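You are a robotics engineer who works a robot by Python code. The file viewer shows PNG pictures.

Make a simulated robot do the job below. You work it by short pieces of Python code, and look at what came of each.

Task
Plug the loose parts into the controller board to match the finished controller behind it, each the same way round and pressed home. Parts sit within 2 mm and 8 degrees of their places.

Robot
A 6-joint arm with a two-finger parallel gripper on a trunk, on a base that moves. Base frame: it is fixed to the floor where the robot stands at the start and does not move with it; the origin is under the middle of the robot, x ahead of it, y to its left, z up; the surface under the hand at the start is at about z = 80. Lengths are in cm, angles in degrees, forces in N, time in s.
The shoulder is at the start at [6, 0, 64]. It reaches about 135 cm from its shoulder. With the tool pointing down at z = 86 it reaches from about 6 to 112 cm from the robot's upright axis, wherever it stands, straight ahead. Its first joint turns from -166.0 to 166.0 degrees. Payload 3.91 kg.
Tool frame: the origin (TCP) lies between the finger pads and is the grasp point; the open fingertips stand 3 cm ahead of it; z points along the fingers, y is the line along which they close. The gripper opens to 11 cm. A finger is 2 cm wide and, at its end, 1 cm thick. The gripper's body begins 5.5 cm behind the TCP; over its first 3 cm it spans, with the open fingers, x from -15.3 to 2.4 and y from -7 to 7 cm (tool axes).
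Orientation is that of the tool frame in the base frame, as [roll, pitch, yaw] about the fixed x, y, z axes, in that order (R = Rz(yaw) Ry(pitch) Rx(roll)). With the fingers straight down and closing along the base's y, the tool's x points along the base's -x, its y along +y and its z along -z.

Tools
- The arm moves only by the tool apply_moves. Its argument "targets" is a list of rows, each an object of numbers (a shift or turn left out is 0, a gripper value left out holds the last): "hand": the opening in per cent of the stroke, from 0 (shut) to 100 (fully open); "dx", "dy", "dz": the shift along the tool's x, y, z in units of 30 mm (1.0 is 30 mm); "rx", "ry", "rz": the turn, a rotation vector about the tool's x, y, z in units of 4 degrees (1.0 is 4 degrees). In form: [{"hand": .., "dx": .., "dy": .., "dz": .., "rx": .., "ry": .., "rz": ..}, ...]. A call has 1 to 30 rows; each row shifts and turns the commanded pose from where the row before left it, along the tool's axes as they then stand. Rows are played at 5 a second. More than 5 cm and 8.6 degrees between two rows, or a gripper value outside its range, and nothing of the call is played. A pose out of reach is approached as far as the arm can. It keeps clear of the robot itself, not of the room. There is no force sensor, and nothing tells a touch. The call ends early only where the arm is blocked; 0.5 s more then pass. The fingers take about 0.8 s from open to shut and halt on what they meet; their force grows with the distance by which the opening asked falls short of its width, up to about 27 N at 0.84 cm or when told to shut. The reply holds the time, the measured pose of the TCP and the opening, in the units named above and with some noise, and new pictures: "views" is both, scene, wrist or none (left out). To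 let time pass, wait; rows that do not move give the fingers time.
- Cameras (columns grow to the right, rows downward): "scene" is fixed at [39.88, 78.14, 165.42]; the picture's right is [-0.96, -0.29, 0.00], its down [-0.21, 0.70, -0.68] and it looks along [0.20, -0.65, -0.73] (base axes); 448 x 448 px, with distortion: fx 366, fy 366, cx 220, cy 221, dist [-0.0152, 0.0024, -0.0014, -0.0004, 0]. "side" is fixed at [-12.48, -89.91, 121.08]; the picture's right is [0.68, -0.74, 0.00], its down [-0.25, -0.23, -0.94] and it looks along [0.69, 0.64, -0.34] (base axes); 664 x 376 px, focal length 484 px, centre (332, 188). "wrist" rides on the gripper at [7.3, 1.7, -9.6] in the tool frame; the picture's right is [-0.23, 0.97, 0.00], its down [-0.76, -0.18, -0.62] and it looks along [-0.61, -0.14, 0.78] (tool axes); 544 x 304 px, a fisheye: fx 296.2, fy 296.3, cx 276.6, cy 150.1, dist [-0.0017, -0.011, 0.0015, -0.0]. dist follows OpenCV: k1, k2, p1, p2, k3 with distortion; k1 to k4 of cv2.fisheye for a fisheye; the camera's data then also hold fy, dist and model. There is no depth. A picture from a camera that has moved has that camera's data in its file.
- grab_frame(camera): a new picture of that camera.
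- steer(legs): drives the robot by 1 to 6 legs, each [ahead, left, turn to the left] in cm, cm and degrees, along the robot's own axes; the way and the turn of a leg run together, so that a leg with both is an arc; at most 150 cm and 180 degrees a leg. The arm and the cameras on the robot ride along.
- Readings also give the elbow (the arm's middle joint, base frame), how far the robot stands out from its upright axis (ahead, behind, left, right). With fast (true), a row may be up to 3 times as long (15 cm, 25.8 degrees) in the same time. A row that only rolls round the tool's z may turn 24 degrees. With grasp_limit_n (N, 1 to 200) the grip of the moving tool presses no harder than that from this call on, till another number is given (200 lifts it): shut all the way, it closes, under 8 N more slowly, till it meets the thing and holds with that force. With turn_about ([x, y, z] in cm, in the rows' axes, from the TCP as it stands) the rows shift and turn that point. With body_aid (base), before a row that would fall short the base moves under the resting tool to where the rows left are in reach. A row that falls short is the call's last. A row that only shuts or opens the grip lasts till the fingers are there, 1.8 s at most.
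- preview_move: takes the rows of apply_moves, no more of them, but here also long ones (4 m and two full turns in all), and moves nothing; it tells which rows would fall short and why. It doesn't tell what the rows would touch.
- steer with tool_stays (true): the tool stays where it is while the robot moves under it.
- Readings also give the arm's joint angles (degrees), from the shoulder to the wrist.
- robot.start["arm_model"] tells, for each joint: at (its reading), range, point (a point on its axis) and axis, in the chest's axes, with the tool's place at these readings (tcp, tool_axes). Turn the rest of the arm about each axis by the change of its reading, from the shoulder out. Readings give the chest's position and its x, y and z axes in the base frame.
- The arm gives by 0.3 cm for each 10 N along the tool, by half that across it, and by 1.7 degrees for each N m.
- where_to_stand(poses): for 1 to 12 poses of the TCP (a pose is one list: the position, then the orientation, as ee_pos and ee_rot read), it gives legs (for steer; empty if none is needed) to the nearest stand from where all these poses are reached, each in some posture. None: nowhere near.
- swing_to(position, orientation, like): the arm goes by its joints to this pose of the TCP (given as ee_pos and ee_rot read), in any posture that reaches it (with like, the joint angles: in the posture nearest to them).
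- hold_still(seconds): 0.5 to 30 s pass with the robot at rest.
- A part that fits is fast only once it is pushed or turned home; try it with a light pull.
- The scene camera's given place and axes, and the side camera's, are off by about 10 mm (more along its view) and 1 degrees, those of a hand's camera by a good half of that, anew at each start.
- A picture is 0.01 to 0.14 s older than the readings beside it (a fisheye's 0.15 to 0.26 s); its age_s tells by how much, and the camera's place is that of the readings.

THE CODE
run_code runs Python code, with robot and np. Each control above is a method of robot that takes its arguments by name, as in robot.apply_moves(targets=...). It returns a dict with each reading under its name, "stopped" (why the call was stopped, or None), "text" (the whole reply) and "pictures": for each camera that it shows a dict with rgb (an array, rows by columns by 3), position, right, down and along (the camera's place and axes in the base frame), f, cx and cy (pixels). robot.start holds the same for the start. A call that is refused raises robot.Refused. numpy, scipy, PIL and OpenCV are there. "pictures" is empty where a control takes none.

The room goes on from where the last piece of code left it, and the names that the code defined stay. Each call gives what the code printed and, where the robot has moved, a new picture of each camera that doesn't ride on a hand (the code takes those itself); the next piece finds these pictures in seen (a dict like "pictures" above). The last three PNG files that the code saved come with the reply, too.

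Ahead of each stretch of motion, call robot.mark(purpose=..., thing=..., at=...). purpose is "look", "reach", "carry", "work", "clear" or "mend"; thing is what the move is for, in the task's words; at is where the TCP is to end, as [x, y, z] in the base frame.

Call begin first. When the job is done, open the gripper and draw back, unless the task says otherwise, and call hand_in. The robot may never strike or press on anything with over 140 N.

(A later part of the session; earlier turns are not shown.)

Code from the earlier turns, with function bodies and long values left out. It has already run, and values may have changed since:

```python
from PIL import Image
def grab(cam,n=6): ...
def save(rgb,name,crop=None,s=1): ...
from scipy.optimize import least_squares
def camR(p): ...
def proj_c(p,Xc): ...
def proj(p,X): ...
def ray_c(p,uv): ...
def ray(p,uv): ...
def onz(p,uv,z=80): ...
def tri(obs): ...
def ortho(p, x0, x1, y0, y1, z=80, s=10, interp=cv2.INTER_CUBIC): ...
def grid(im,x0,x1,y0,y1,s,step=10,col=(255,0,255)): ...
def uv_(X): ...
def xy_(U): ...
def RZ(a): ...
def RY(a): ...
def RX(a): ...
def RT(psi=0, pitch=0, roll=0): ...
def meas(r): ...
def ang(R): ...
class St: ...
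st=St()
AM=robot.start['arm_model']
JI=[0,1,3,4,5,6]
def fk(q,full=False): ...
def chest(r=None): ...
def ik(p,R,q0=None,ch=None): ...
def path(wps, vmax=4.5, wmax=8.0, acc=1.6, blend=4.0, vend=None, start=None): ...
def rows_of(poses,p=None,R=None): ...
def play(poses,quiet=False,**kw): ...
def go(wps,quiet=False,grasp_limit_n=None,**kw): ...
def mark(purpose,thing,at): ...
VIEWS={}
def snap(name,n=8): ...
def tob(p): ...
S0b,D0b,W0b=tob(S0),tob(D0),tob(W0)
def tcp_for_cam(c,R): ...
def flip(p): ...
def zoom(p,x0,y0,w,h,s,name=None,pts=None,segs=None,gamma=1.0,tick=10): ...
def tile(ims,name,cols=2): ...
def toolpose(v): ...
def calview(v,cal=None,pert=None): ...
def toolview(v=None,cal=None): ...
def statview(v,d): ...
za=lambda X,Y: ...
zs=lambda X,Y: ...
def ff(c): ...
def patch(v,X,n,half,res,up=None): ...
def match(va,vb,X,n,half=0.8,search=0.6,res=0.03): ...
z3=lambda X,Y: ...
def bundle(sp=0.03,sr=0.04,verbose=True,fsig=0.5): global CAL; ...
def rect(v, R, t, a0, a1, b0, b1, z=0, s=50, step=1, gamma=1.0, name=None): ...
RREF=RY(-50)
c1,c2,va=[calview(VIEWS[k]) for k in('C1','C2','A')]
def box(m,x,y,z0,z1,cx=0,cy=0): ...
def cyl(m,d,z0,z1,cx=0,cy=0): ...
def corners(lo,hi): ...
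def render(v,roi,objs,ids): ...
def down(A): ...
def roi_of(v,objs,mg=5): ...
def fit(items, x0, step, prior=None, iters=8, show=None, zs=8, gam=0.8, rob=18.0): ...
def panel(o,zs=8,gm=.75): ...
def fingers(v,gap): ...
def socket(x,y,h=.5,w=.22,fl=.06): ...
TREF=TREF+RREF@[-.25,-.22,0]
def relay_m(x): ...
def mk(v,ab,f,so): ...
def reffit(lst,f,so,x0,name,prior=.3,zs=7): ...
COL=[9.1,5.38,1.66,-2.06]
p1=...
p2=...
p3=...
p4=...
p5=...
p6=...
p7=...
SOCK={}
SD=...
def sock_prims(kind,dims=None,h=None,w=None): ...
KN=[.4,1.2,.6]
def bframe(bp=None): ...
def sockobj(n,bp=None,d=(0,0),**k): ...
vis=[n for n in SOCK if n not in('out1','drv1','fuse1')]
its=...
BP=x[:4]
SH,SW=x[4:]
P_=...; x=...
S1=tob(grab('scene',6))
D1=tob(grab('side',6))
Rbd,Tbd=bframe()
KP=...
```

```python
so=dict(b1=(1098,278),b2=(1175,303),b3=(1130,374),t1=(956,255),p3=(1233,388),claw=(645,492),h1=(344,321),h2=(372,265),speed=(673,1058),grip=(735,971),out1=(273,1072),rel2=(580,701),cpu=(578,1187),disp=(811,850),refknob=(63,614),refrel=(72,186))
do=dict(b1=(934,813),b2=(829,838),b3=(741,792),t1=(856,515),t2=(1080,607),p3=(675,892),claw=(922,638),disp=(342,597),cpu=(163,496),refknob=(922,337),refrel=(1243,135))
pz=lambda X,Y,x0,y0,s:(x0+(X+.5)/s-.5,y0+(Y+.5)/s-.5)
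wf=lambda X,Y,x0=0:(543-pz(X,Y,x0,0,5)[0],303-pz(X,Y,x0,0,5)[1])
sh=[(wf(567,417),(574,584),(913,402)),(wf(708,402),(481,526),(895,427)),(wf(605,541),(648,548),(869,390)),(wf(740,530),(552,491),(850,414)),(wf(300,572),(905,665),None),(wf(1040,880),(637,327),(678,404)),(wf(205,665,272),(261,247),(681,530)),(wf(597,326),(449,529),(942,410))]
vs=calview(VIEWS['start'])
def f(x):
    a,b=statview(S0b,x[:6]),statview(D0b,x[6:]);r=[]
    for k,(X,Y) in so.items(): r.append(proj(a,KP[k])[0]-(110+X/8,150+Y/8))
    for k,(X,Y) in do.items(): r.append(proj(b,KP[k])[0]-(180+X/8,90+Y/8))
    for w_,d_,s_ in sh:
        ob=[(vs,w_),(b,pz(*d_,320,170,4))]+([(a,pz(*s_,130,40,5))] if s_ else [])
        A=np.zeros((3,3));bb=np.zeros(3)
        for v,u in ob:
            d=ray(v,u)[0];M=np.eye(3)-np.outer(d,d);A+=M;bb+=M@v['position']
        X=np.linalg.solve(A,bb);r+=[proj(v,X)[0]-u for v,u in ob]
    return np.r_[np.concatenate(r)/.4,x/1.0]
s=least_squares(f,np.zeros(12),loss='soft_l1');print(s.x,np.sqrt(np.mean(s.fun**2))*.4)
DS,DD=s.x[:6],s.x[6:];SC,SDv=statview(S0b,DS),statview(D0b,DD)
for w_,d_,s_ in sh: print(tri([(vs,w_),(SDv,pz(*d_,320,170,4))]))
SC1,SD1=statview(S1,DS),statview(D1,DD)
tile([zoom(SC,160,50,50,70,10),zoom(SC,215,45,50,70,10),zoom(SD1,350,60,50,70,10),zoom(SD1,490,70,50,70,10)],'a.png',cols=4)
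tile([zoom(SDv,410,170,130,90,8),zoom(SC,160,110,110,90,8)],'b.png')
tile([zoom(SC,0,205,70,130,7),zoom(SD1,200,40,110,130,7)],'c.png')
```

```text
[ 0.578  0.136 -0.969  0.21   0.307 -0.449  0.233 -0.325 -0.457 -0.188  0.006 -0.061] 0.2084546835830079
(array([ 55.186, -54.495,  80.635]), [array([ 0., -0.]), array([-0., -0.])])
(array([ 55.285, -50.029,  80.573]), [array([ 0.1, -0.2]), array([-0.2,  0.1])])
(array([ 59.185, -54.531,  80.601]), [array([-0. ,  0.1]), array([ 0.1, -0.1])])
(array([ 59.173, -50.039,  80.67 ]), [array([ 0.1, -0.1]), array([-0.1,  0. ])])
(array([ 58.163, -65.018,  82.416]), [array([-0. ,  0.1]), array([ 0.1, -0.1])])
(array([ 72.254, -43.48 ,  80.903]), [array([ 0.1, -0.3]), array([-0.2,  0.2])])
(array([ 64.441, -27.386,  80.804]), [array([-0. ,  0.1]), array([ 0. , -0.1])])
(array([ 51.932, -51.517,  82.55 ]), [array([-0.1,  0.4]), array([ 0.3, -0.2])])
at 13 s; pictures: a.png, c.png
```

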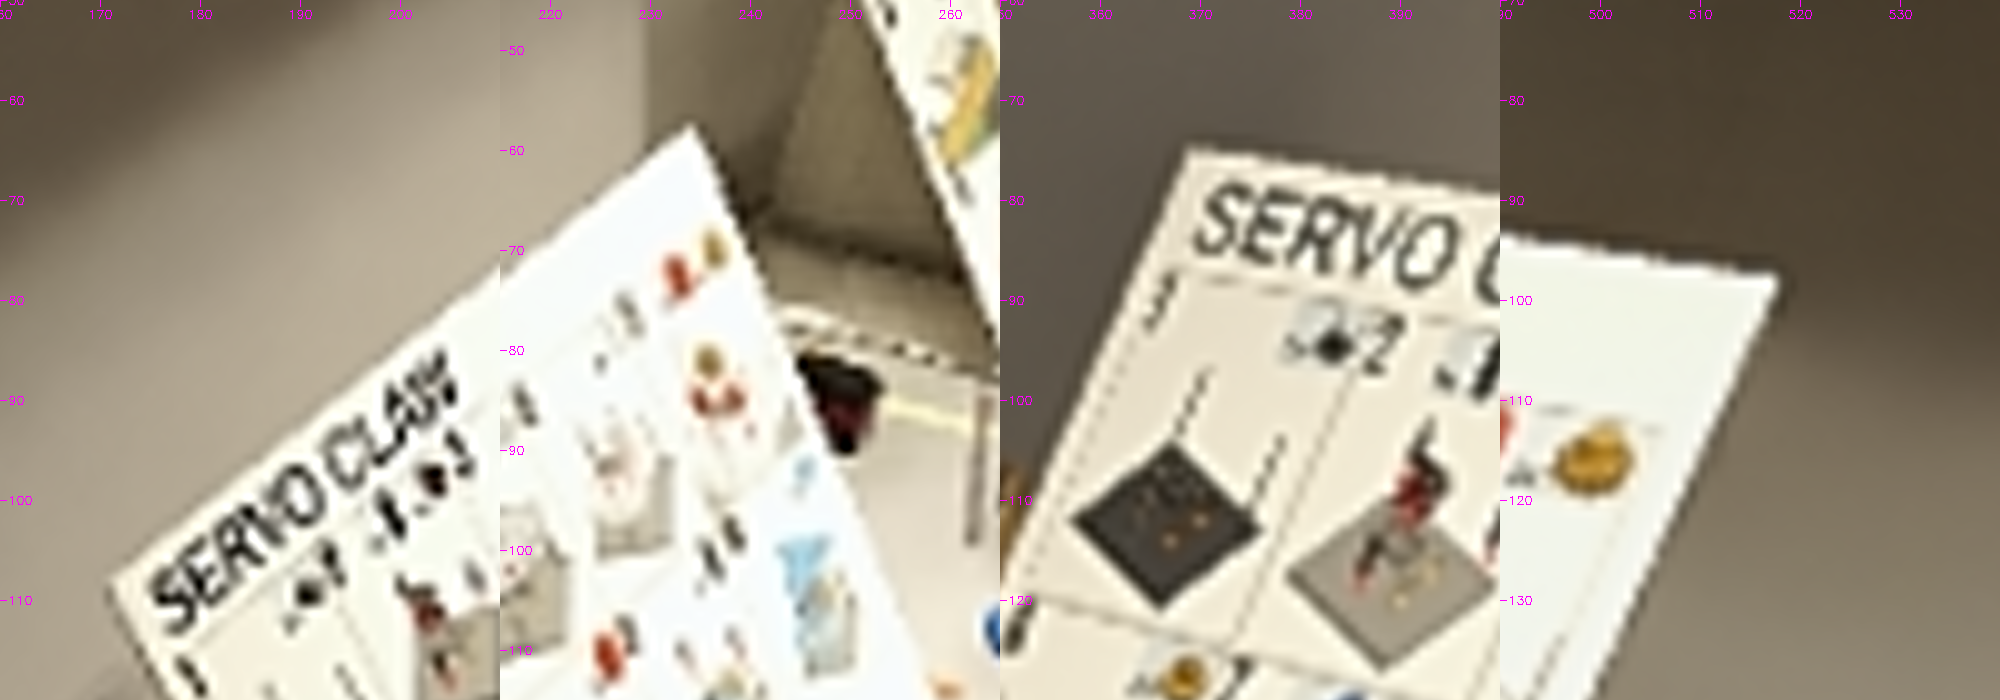

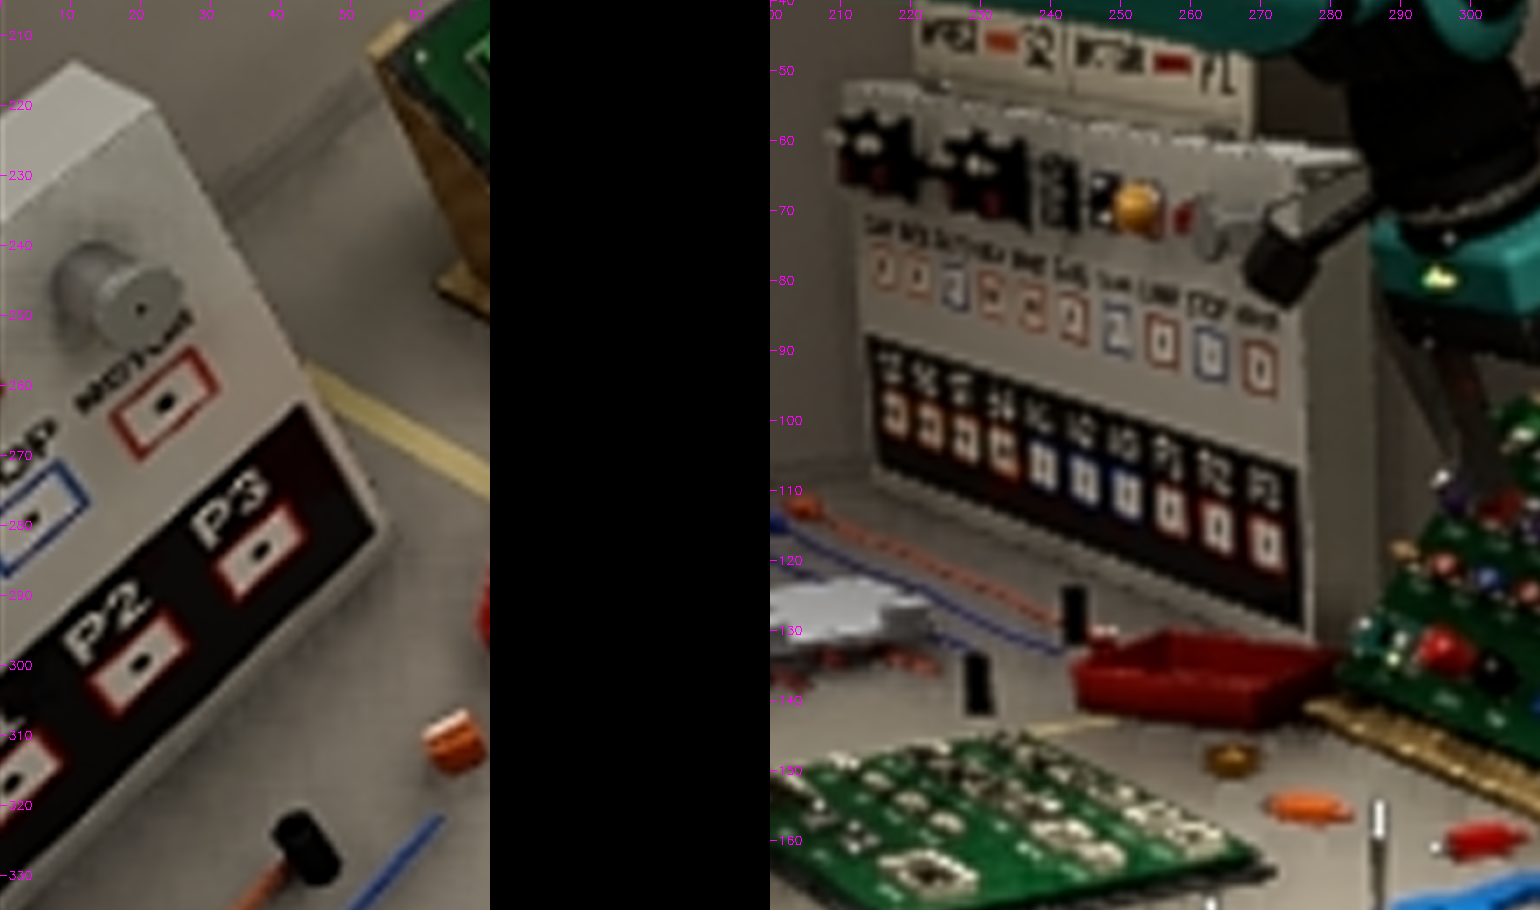

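```python
def T2(n,*ob): X,e=tri(ob);print(n,X,e);return X
T2('poster TL',(SC,(170.7,108.8)),(SDv,(368.8,74.8)));T2('poster TR',(SC,(234.2,57.6)),(SDv,(518,97.4)))
T2('poster BL',(SC,(213.6,188.6)),(SDv,(320.7,186.3)));T2('poster BR',(SC,(264,127.6)),(SDv,(450.6,249.5)))
T2('panel top',(SC,(22,219.7)),(SDv,(274.5,62.5)));T2('panel bot',(SC,(55.5,281)),(SDv,(277,131.5)));T2('motor',(SC,(20,249)),(SDv,(262,72.5)))
T2('shelf',(SC,(161.8,40.3)),(SDv,(443.7,17)))
print('foot',onz(c2,[(468.7,200.7),(511,188)],80.1),onz(SC,[(167.8,171),(182.5,159.5)],80.1),onz(SDv,[pz(775,220,320,170,4),pz(630,170,320,170,4),pz(590,182,320,170,4)],80.1))
print('wall',onz(c2,[(440,124),(540,104)],80),onz(SDv,[pz(700,62,320,170,4),pz(1370,285,320,170,4)],80))
T2('red knob',(SC,(143.8,160)),(c2,(423.5,149)));T2('oled',(SC,pz(211,490,130,40,5)),(c2,(494.5,133)));T2('relayA',(SC,pz(251,529,130,40,5)),(c2,(510.5,153)))
print('green3',onz(c2,(531,139.5),80.9))
T2('red drv',(SDv,pz(659,120,320,170,4)),(c2,(543,136)));T2('buzzer',(SDv,pz(795,130,320,170,4)),(c2,(539.3,120)))
print('relayB',onz(SDv,pz(821,232,320,170,4),81.2))
T2('orange',(SC,(65,311)),(SDv,(247.5,132.5)))
def topv(v,a0,a1,b0,b1,z,s): return rect(v,np.eye(3),np.zeros(3),a0,a1,b0,b1,z=z,s=s,step=5)
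Image.fromarray(topv(SC,44,110,-15,85,81,14)).save('a.png')
Image.fromarray(topv(SDv,44,110,-75,5,81,16)).save('b.png')
tile([topv(SC,48,66,58,74,81.5,45),topv(va,48,66,58,74,81.5,45)],'c.png')
```

```text
poster TL [ 85.104   3.635 106.131] [array([0.1, 0.1]), array([ 0.1, -0.1])]
poster TR [ 85.326 -38.587 106.2  ] [array([0. , 0.1]), array([ 0.1, -0.2])]
poster BL [70.296  3.326 79.899] [array([0.1, 0.2]), array([ 0.2, -0.2])]
poster BR [ 70.417 -39.022  80.242] [array([0.4, 0.7]), array([ 1.3, -1.3])]
panel top [ 88.348  57.487 104.793] [array([0.2, 0.4]), array([ 0.1, -0.2])]
panel bot [88.387 57.725 80.885] [array([0.1, 0.1]), array([ 0.1, -0.1])]
motor [ 85.757  62.092 101.134] [array([-0., -0.]), array([-0.1,  0. ])]
shelf [ 96.016  -9.588 119.758] [array([0.1, 0.3]), array([ 0.2, -0.4])]
foot [[89.335  3.655 80.1  ]
 [88.349 -4.754 80.1  ]] [[89.315  3.427 80.1  ]
 [88.399 -4.848 80.1  ]] [[ 88.92  -38.936  80.1  ]
 [ 88.199 -30.401  80.1  ]
 [ 85.126 -30.245  80.1  ]]
wall [[106.618  -6.275  80.   ]
 [106.754 -46.584  80.   ]] [[106.106 -21.408  80.   ]
 [105.689 -59.67   80.   ]]
red knob [100.525   2.729  80.369] [array([ 0.1, -0.2]), array([-0.3,  0.3])]
oled [ 99.692 -14.233  80.516] [array([-0.3, -0.2]), array([0.4, 0.7])]
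relayA [ 93.53  -10.853  81.012] [array([-0.1, -0.2]), array([0. , 0.5])]
green3 [[ 95.021 -20.595  80.9  ]]
red drv [ 95.196 -26.841  80.364] [array([ 0.2, -0.3]), array([0. , 0.4])]
buzzer [ 99.636 -32.674  80.683] [array([ 0.3, -0.6]), array([0. , 0.7])]
relayB [[ 87.291 -42.511  81.2  ]]
orange [79.535 63.07  80.736] [array([0.3, 0.4]), array([ 0.2, -0.2])]
at 13 s; pictures: a.png, b.png, c.png
```

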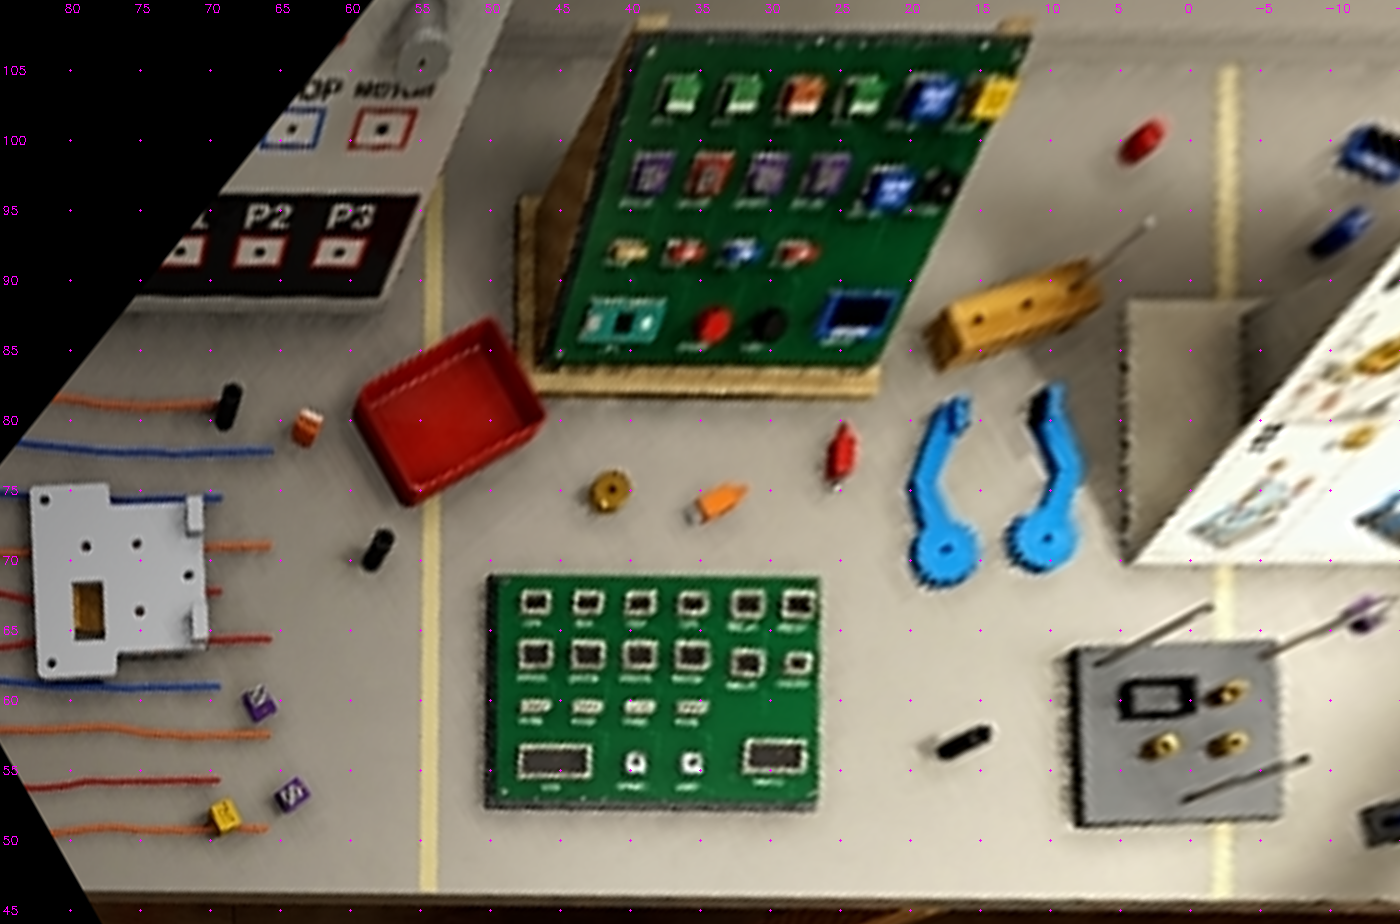

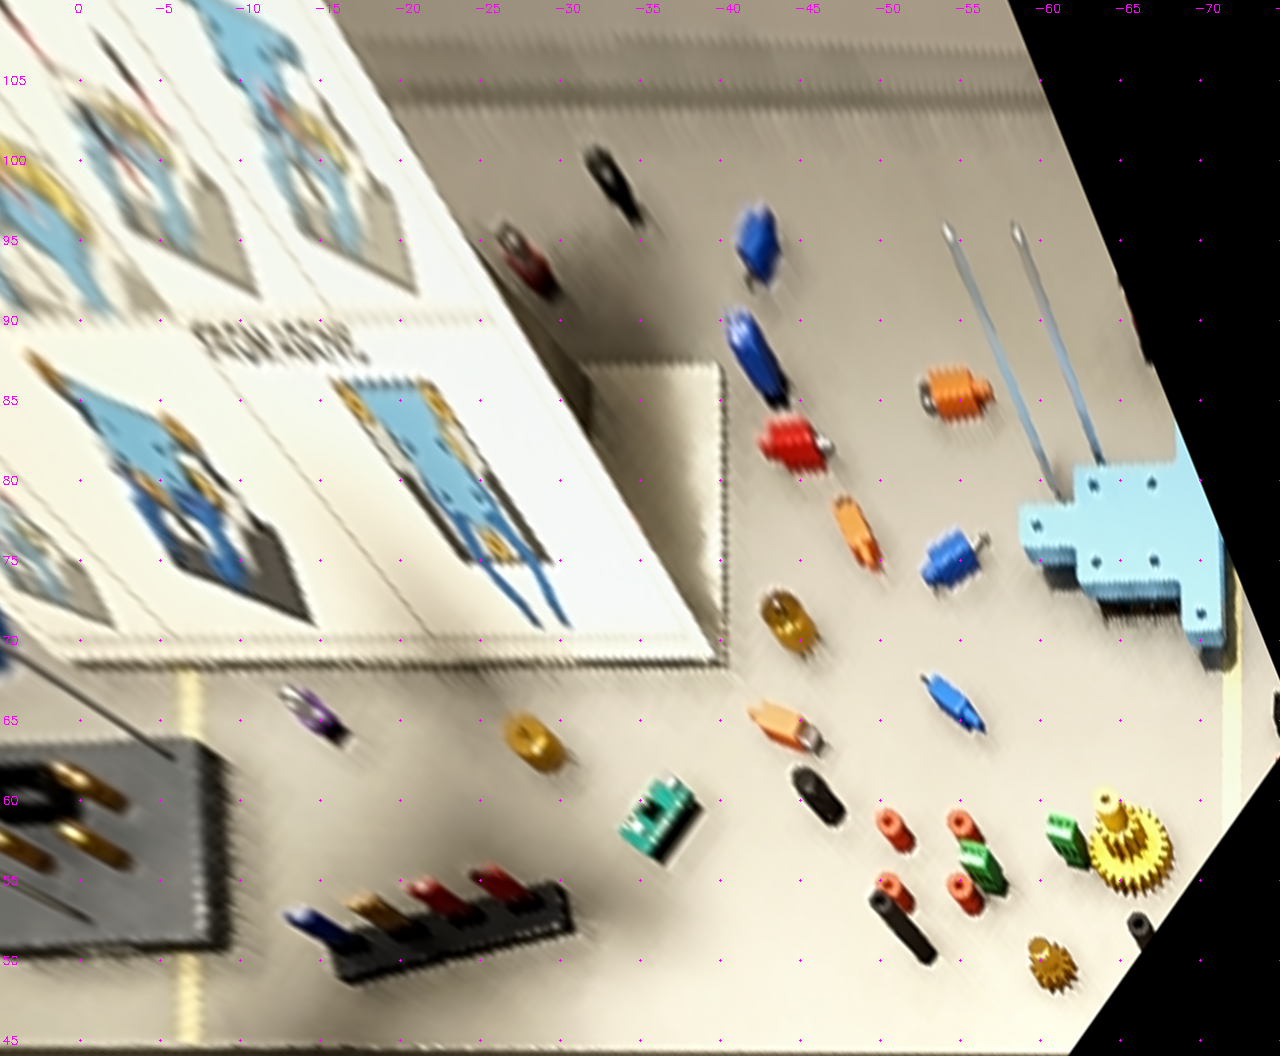

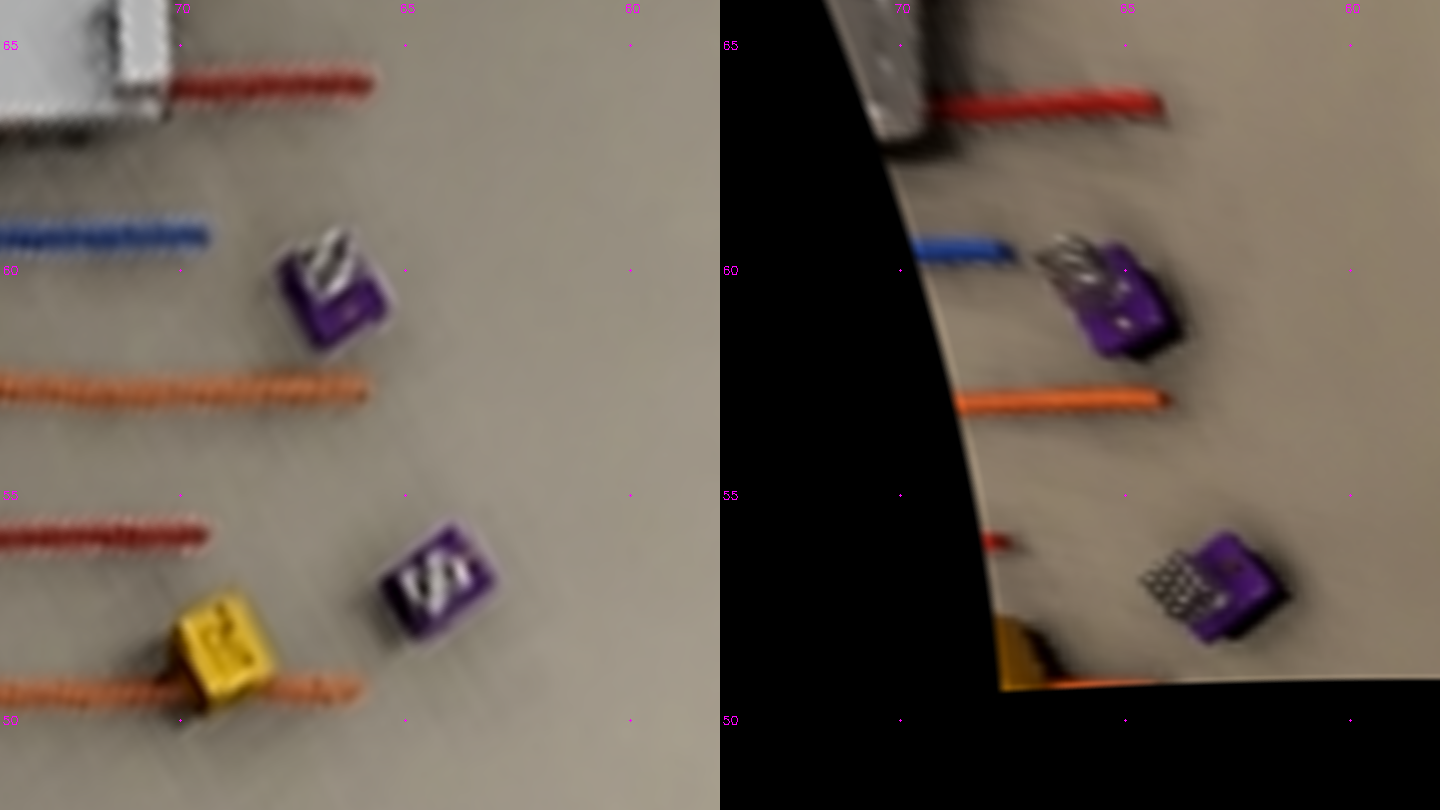

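```python
def boxedges(R,t,lo,hi):
    c=corners(np.array(lo,float),np.array(hi,float))@R.T+t
    return [c[[i,j]] for i in range(8) for j in range(i) if bin(i^j).count('1')==1]
def circ(c,ax,r,n=24):
    ax=ax/np.linalg.norm(ax);a=np.cross(ax,[.3,.5,.81]);a/=np.linalg.norm(a);b=np.cross(ax,a);t=np.linspace(0,2*np.pi,n+1)
    return c+r*(np.cos(t)[:,None]*a+np.sin(t)[:,None]*b)
HB={'rail':((-2.4,-6.6,-8.3),(2.4,6.6,-5.5)),'teal':((-3.2,-6.3,-11.5),(3.2,6.3,-8.3)),'cam':((6.3,-.3,-13.3),(10.8,4.3,-8.8)),'brown':((-15.3,-2.6,-14),(-8.5,2.6,-5.5)),'strut':((-10,-1.5,-16),(-3,1.5,-13))}
def armsegs(p,R,q,ch):
    q,e,pts=ik(p,R,q,ch);W=pts[5];d=W-pts[4];d/=np.linalg.norm(d);sg=[]
    for k,(lo,hi) in HB.items(): sg+=boxedges(R,p,lo,hi)
    for s_,r in[(6,3.6),(10,4.2),(15,4.4),(20,4.6),(25,4.8),(30,5),(37,5.2)]: sg.append(circ(W-s_*d,d,r))
    ax=np.cross(d,R[:,2]);ax/=np.linalg.norm(ax)
    for s_ in(-4.5,4.5): sg.append(circ(W+s_*ax,ax,4.0))
    for z in(-12,-15): sg.append(circ(p+R@[0,0,z],R[:,2],3.6))
    d2=pts[3]-pts[1]
    for s_ in(.2,.4,.6,.8): sg.append(circ(pts[1]+s_*d2,d2,6))
    return sg
sg=armsegs(*meas(robot.start),robot.start['joint angles'],chest(robot.start))
zoom(SC,260,0,188,150,8,'a.png',segs=[proj(SC,s_) for s_ in sg],gamma=.7)
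zoom(SDv,200,0,240,170,7,'b.png',segs=[proj(SDv,s_) for s_ in sg],gamma=.7)
sg=armsegs(*toolpose(VIEWS['C2']),st.last['joint angles'],chest())
tile([zoom(SD1,130,0,240,130,7,segs=[proj(SD1,s_) for s_ in sg],gamma=.6),zoom(SC1,70,85,240,130,7,segs=[proj(SC1,s_) for s_ in sg],gamma=.6)],'c.png',cols=1)
```

```text
at 13 s; pictures: a.png, b.png, c.png
```

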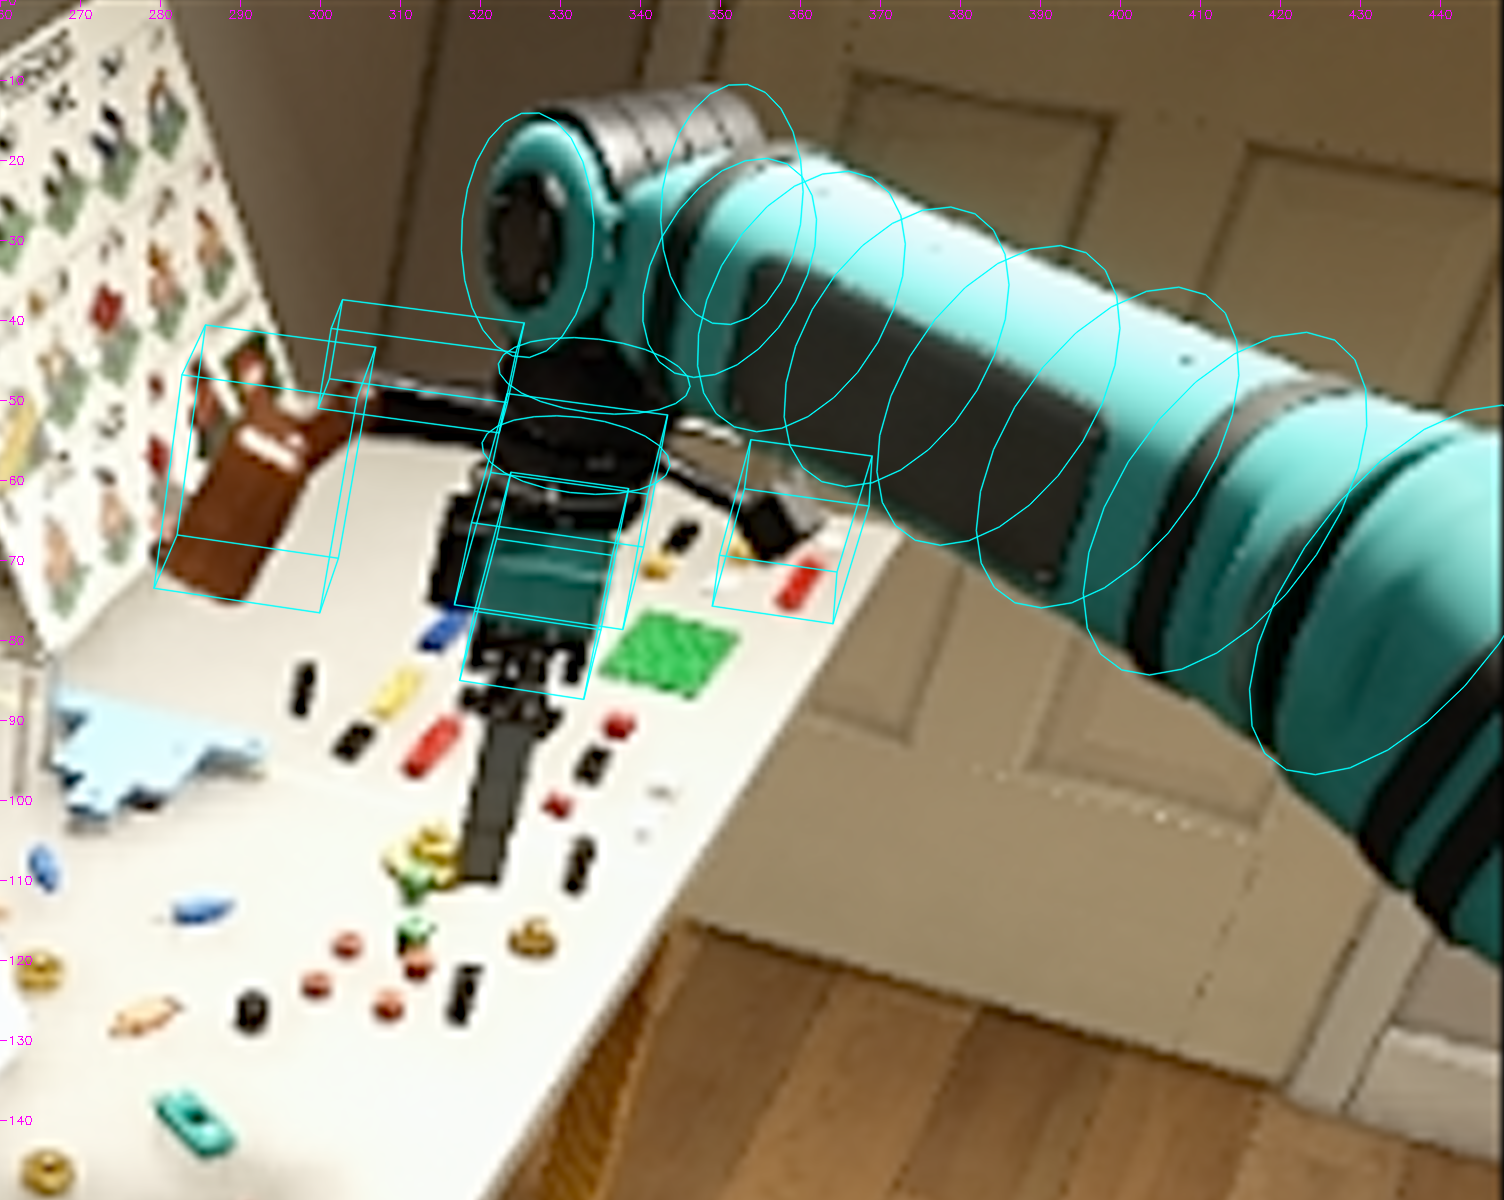

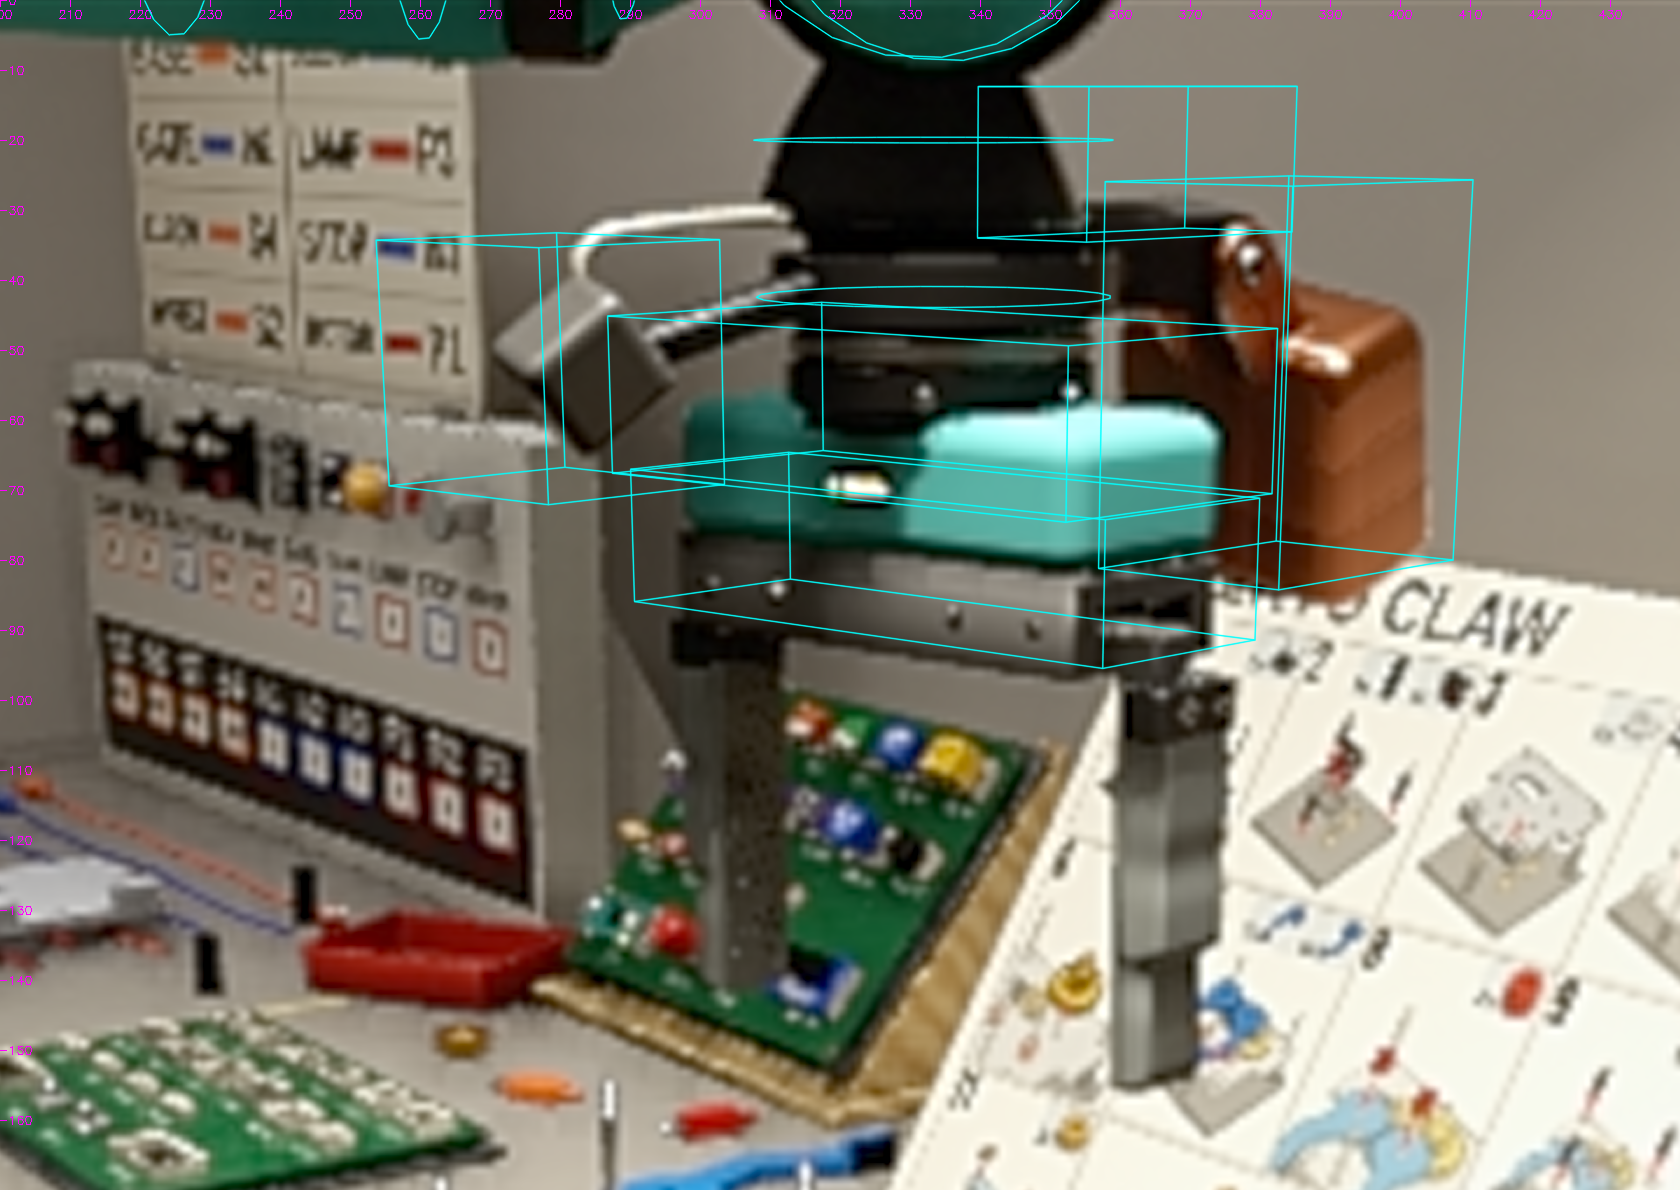

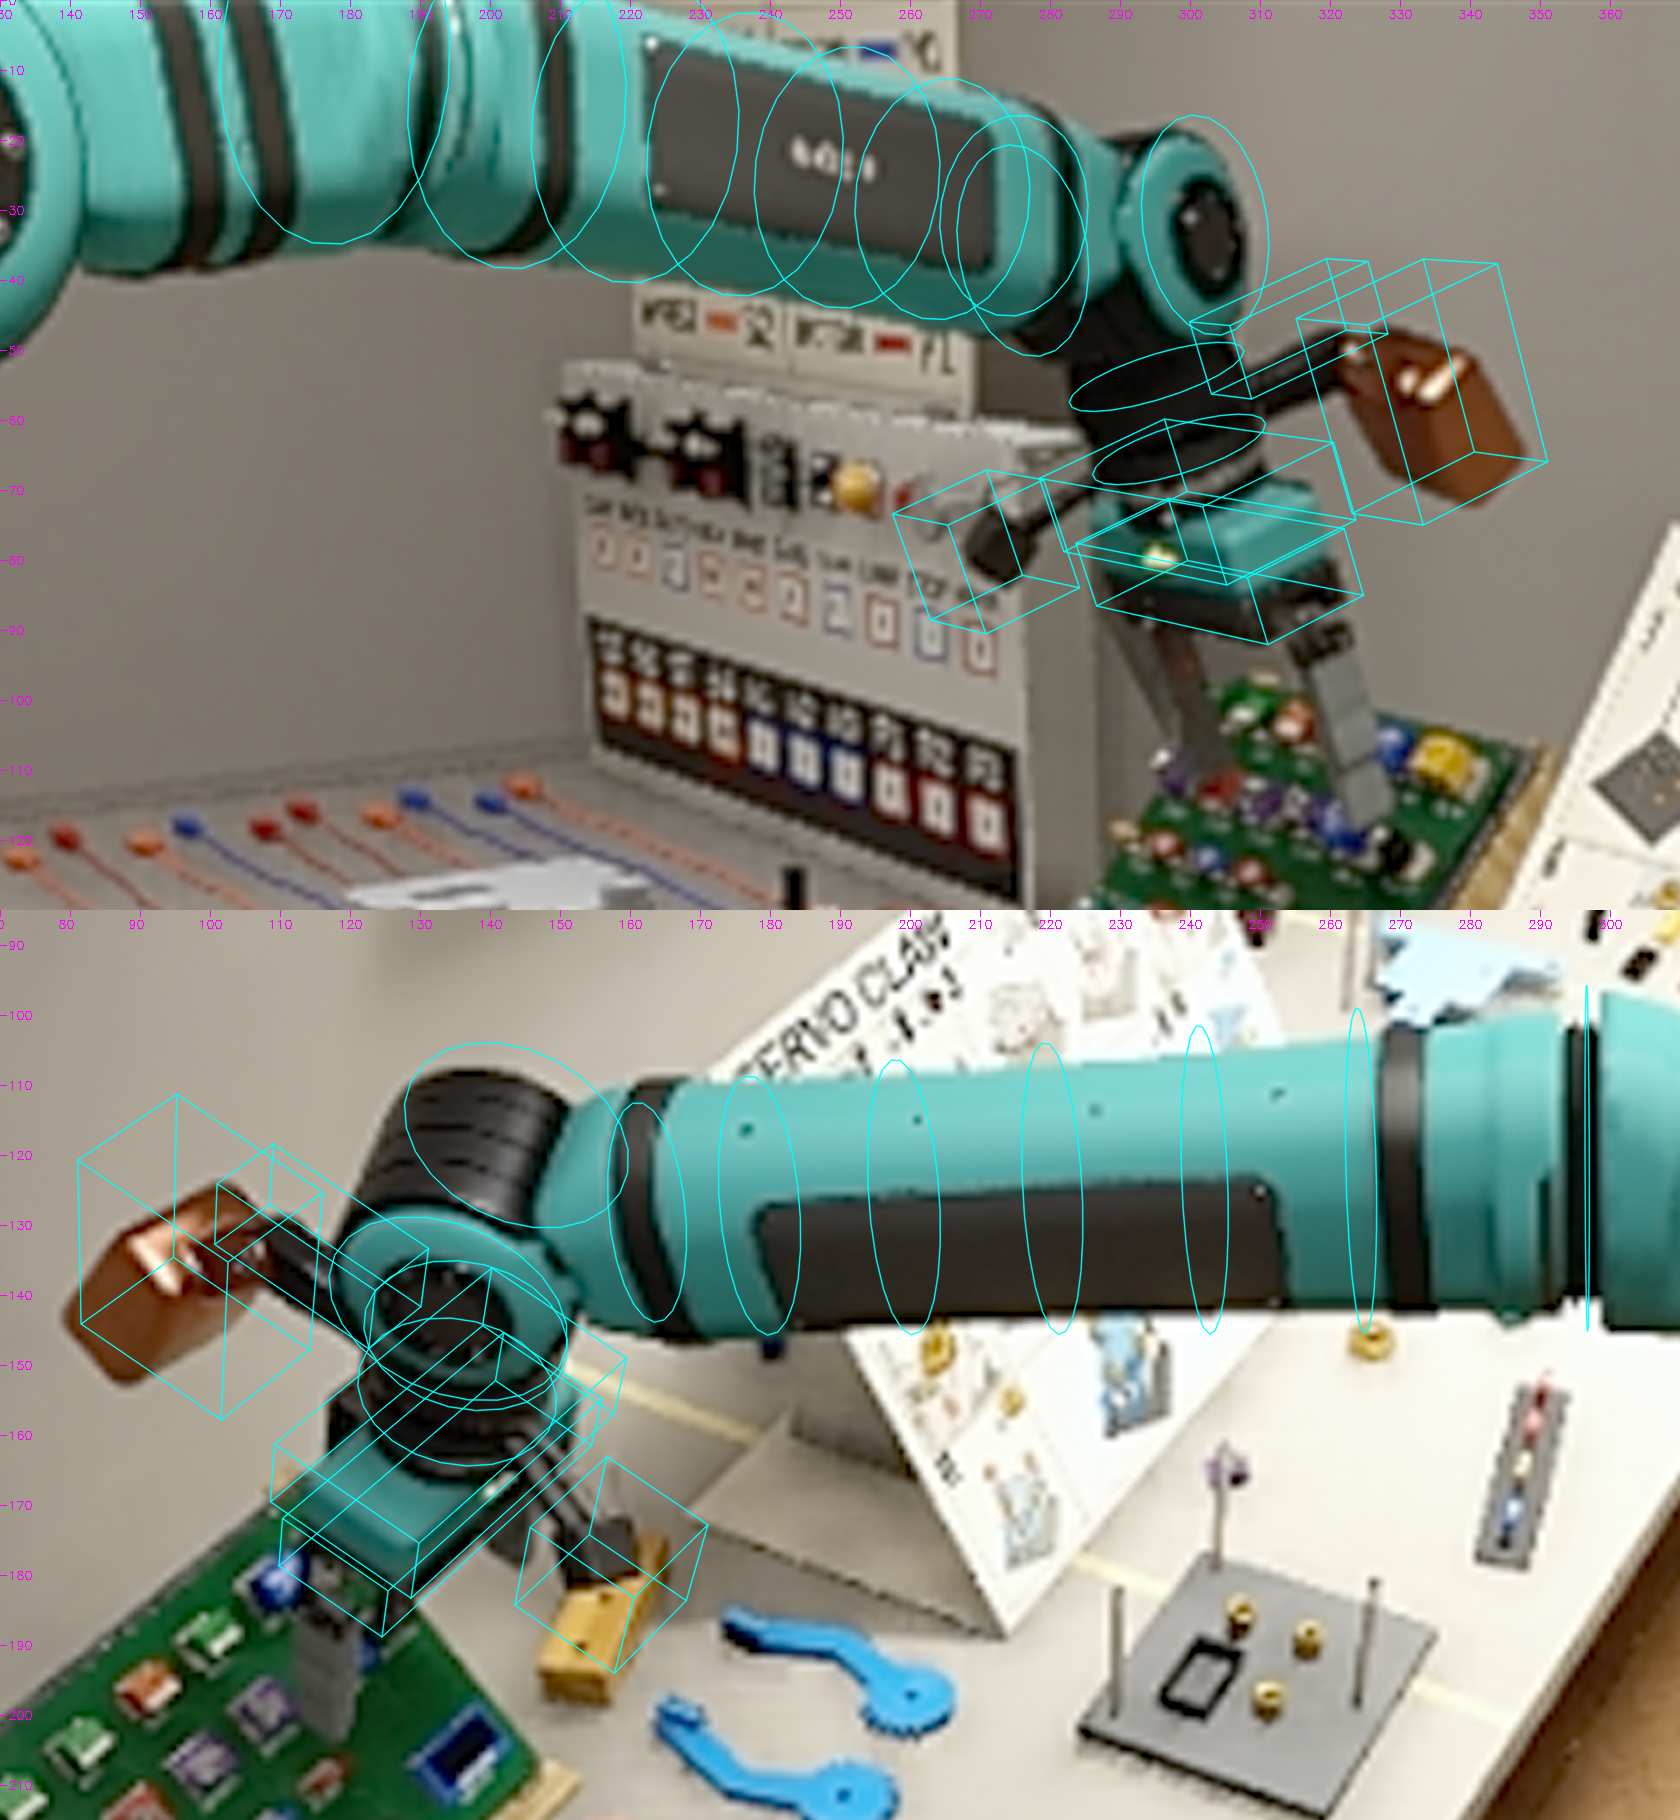

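```python
def surf(lo,hi,d=1.0):
    ax=[np.linspace(lo[i],hi[i],max(2,int(np.ceil((hi[i]-lo[i])/d))+1)) for i in range(3)]
    G=np.stack(np.meshgrid(*ax,indexing='ij'),-1).reshape(-1,3)
    return G[(np.isclose(G,lo)|np.isclose(G,hi)).any(1)]
HP={'rail':surf((-1.8,-6.2,-7.4),(1.8,6.2,-5.3)),'teal':surf((-2.4,-6,-10),(2.4,6,-7.4)),'cam':np.vstack([surf((6.4,.4,-12.4),(9.7,3.5,-8.9)),surf((3,.5,-13.3),(8,2.5,-11))]),
    'brown':np.vstack([surf((-15.3,-2.5,-11.5),(-10,2.5,-5.3)),surf((-12,-1.3,-13.6),(-3,1.3,-11)),surf((-4.6,-2,-11.5),(-3,2,-6))]),
    'neck':np.vstack([circ(np.array([0,0,z]),np.array([0,0,1.]),3.5) for z in np.arange(-18,-9.5,1.5)])}
OBS={}
def addobs(n,lo,hi,R=np.eye(3),t=np.zeros(3)): OBS[n]=(R,np.array(t,float),np.array(lo,float),np.array(hi,float))
addobs('table',(46.3,-140,76.5),(107,115,80));addobs('wall',(106.4,-200,0),(130,200,250));addobs('shelf',(96,-100,119.6),(107,-9.5,122));addobs('bracket',(98,-19,111),(107,-14,120))
addobs('poster',(0,-38.9,-.4),(30.15,3.7,.1),RY(-60.3),(70.3,0,80));addobs('prop',(0,-30.5,-.2),(19,-4.7,.2),RY(-116),(88.4,0,80))
addobs('model',(-8.3,-11.7,-1.2),(8.5,11.7,2.3),RREF,TREF);addobs('modelstand',(88,23,80),(96,47.5,88))
addobs('panel',(88.2,57.3,80),(94,100,105));addobs('motor',(85.4,60,98.5),(88.3,100,103.7));addobs('card',(89,62,105),(94,95,130))
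for i,(a,b,h) in enumerate([(62.6,6.5,88.8),(63.1,-5.1,88.8),(52.9,.25,88.8),(88.7,9,87.5),(80.5,-60.5,87),(82.5,-63,87),(70.2,58.3,82.7),(80.2,69,82.7),(56.7,16.8,82.7),(51.9,-51.5,82.7)]): addobs('pin%d'%i,(a-.6,b-.6,80),(a+.6,b+.6,h))
addobs('poster2',(70,-125,80),(90,-74,107));addobs('tray',(-4.3,-5.6,80),(4.3,5.6,82.3),RZ(30),(80,53.3,0));addobs('plate',(61.5,70,80),(75,83,82.6));addobs('gear',(55.5,-67.6,80),(60.8,-62.4,82.6));addobs('block',(84,6.5,80),(91,19,82))
def robot_pts(p,R,gap,q0=None,ch=None):
    q,e,pts=ik(p,R,q0,ch);W=pts[5];d=W-pts[4];d/=np.linalg.norm(d);G={k:(P@R.T+p,0) for k,P in HP.items()}
    F=np.vstack([surf((-1,gap/2,.8),(1,gap/2+1,3),.7),surf((-1.1,gap/2,-5.5),(1.1,gap/2+1.6,.8))]);F=np.vstack([F,F*[1,-1,1]]);G['finger']=(F@R.T+p,0)
    G['fore']=(W-np.arange(7,31,1.)[:,None]*d,4.35);G['fore2']=(W-np.arange(31,50,1.5)[:,None]*d,5.3)
    ax=np.cross(d,R[:,2]);ax/=np.linalg.norm(ax)+1e-9
    G['wrist']=(np.vstack([circ(W+s_*ax,ax,r) for s_,r in((-4.7,3.3),(-3.5,3.9),(-1.7,3.9),(0,3.9),(1.7,3.9),(3.5,3.9),(4.7,3.3))]),0)
    G['upper']=(pts[1]+np.linspace(0,1,30)[:,None]*(pts[3]-pts[1]),7.)
    return q,e,G
def clear(p,R,gap=4,q0=None,ch=None,full=False):
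    q,e,G=robot_pts(p,R,gap,q0,ch);res=[]
    for n,(Ro,t,lo,hi) in OBS.items():
        for k,(P,r) in G.items():
            if n=='table' and k=='finger': continue
            L=(P-t)@Ro;D=np.maximum(lo-L,L-hi);dist=(np.linalg.norm(np.maximum(D,0),axis=1)+np.minimum(D.max(1),0)).min()-r
            res.append((round(float(dist),1),k,n))
    res.sort();rg=np.array(AM['range']);jm=np.minimum(q-rg[:,0],rg[:,1]-q)[JI].min()
    return (res if full else res[:3]),q,e,jm
def check(ps,q0=None,ch=None,verbose=True):
    q=q0;best={};jmin=99;emax=0
    for i,(p,R,h) in enumerate(ps):
        res,q,e,jm=clear(p,R,h*.11,q,ch);jmin=min(jmin,jm);emax=max(emax,e)
        for d,k,n in res:
            if d<best.get((k,n),(99,))[0]: best[(k,n)]=(d,i)
    b=sorted((d,k,n,i) for (k,n),(d,i) in best.items())[:3]
    if verbose: print('rows',len(ps),'nearest',b,'joint margin %.0f'%jmin,'ik %.2f'%emax)
    return b[0][0],jmin,emax
def sgo(wps,need=1.0,quiet=False,grasp_limit_n=None,**kw):
    ps=path(wps,**kw);d,jm,e=check(ps)
    assert d>=need and jm>2 and e<.05,'path too close'
    return play(ps,quiet,**({} if grasp_limit_n is None else dict(grasp_limit_n=grasp_limit_n)))
H=lambda cm:cm/11*100
_snap=snap
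def snap(name,n=8):
    VIEWS[name]=flip(_snap(name,n));return calview(VIEWS[name])
mark('reach','yellow relay',(51.5,69,83.8))
sgo([((72,36,97),RT(-10,8),H(8)),((52,67,93),RT(-55),H(4.2)),((51.5,69,88.5),RT(-60),H(4.2))],blend=8,vend=1.0)
v=snap('y_hover');print(v['tp']-st.p)
save(v['rgb'],'a.png',None,3)
```

```text
rows 16 nearest [(3.8, 'finger', 'model', 0), (6.2, 'finger', 'modelstand', 0), (7.4, 'finger', 'plate', 15)] joint margin 35 ik 0.00
t16.3 n16 cmd [51.5 69.  88.5] [-60.  -0.   0.] err [-0.295  0.229  0.13 ] [-0.05   0.087  0.1  ] gap 4.17
[-0.146  0.087  0.016]
at 16 s; pictures: scene, side, a.png
```

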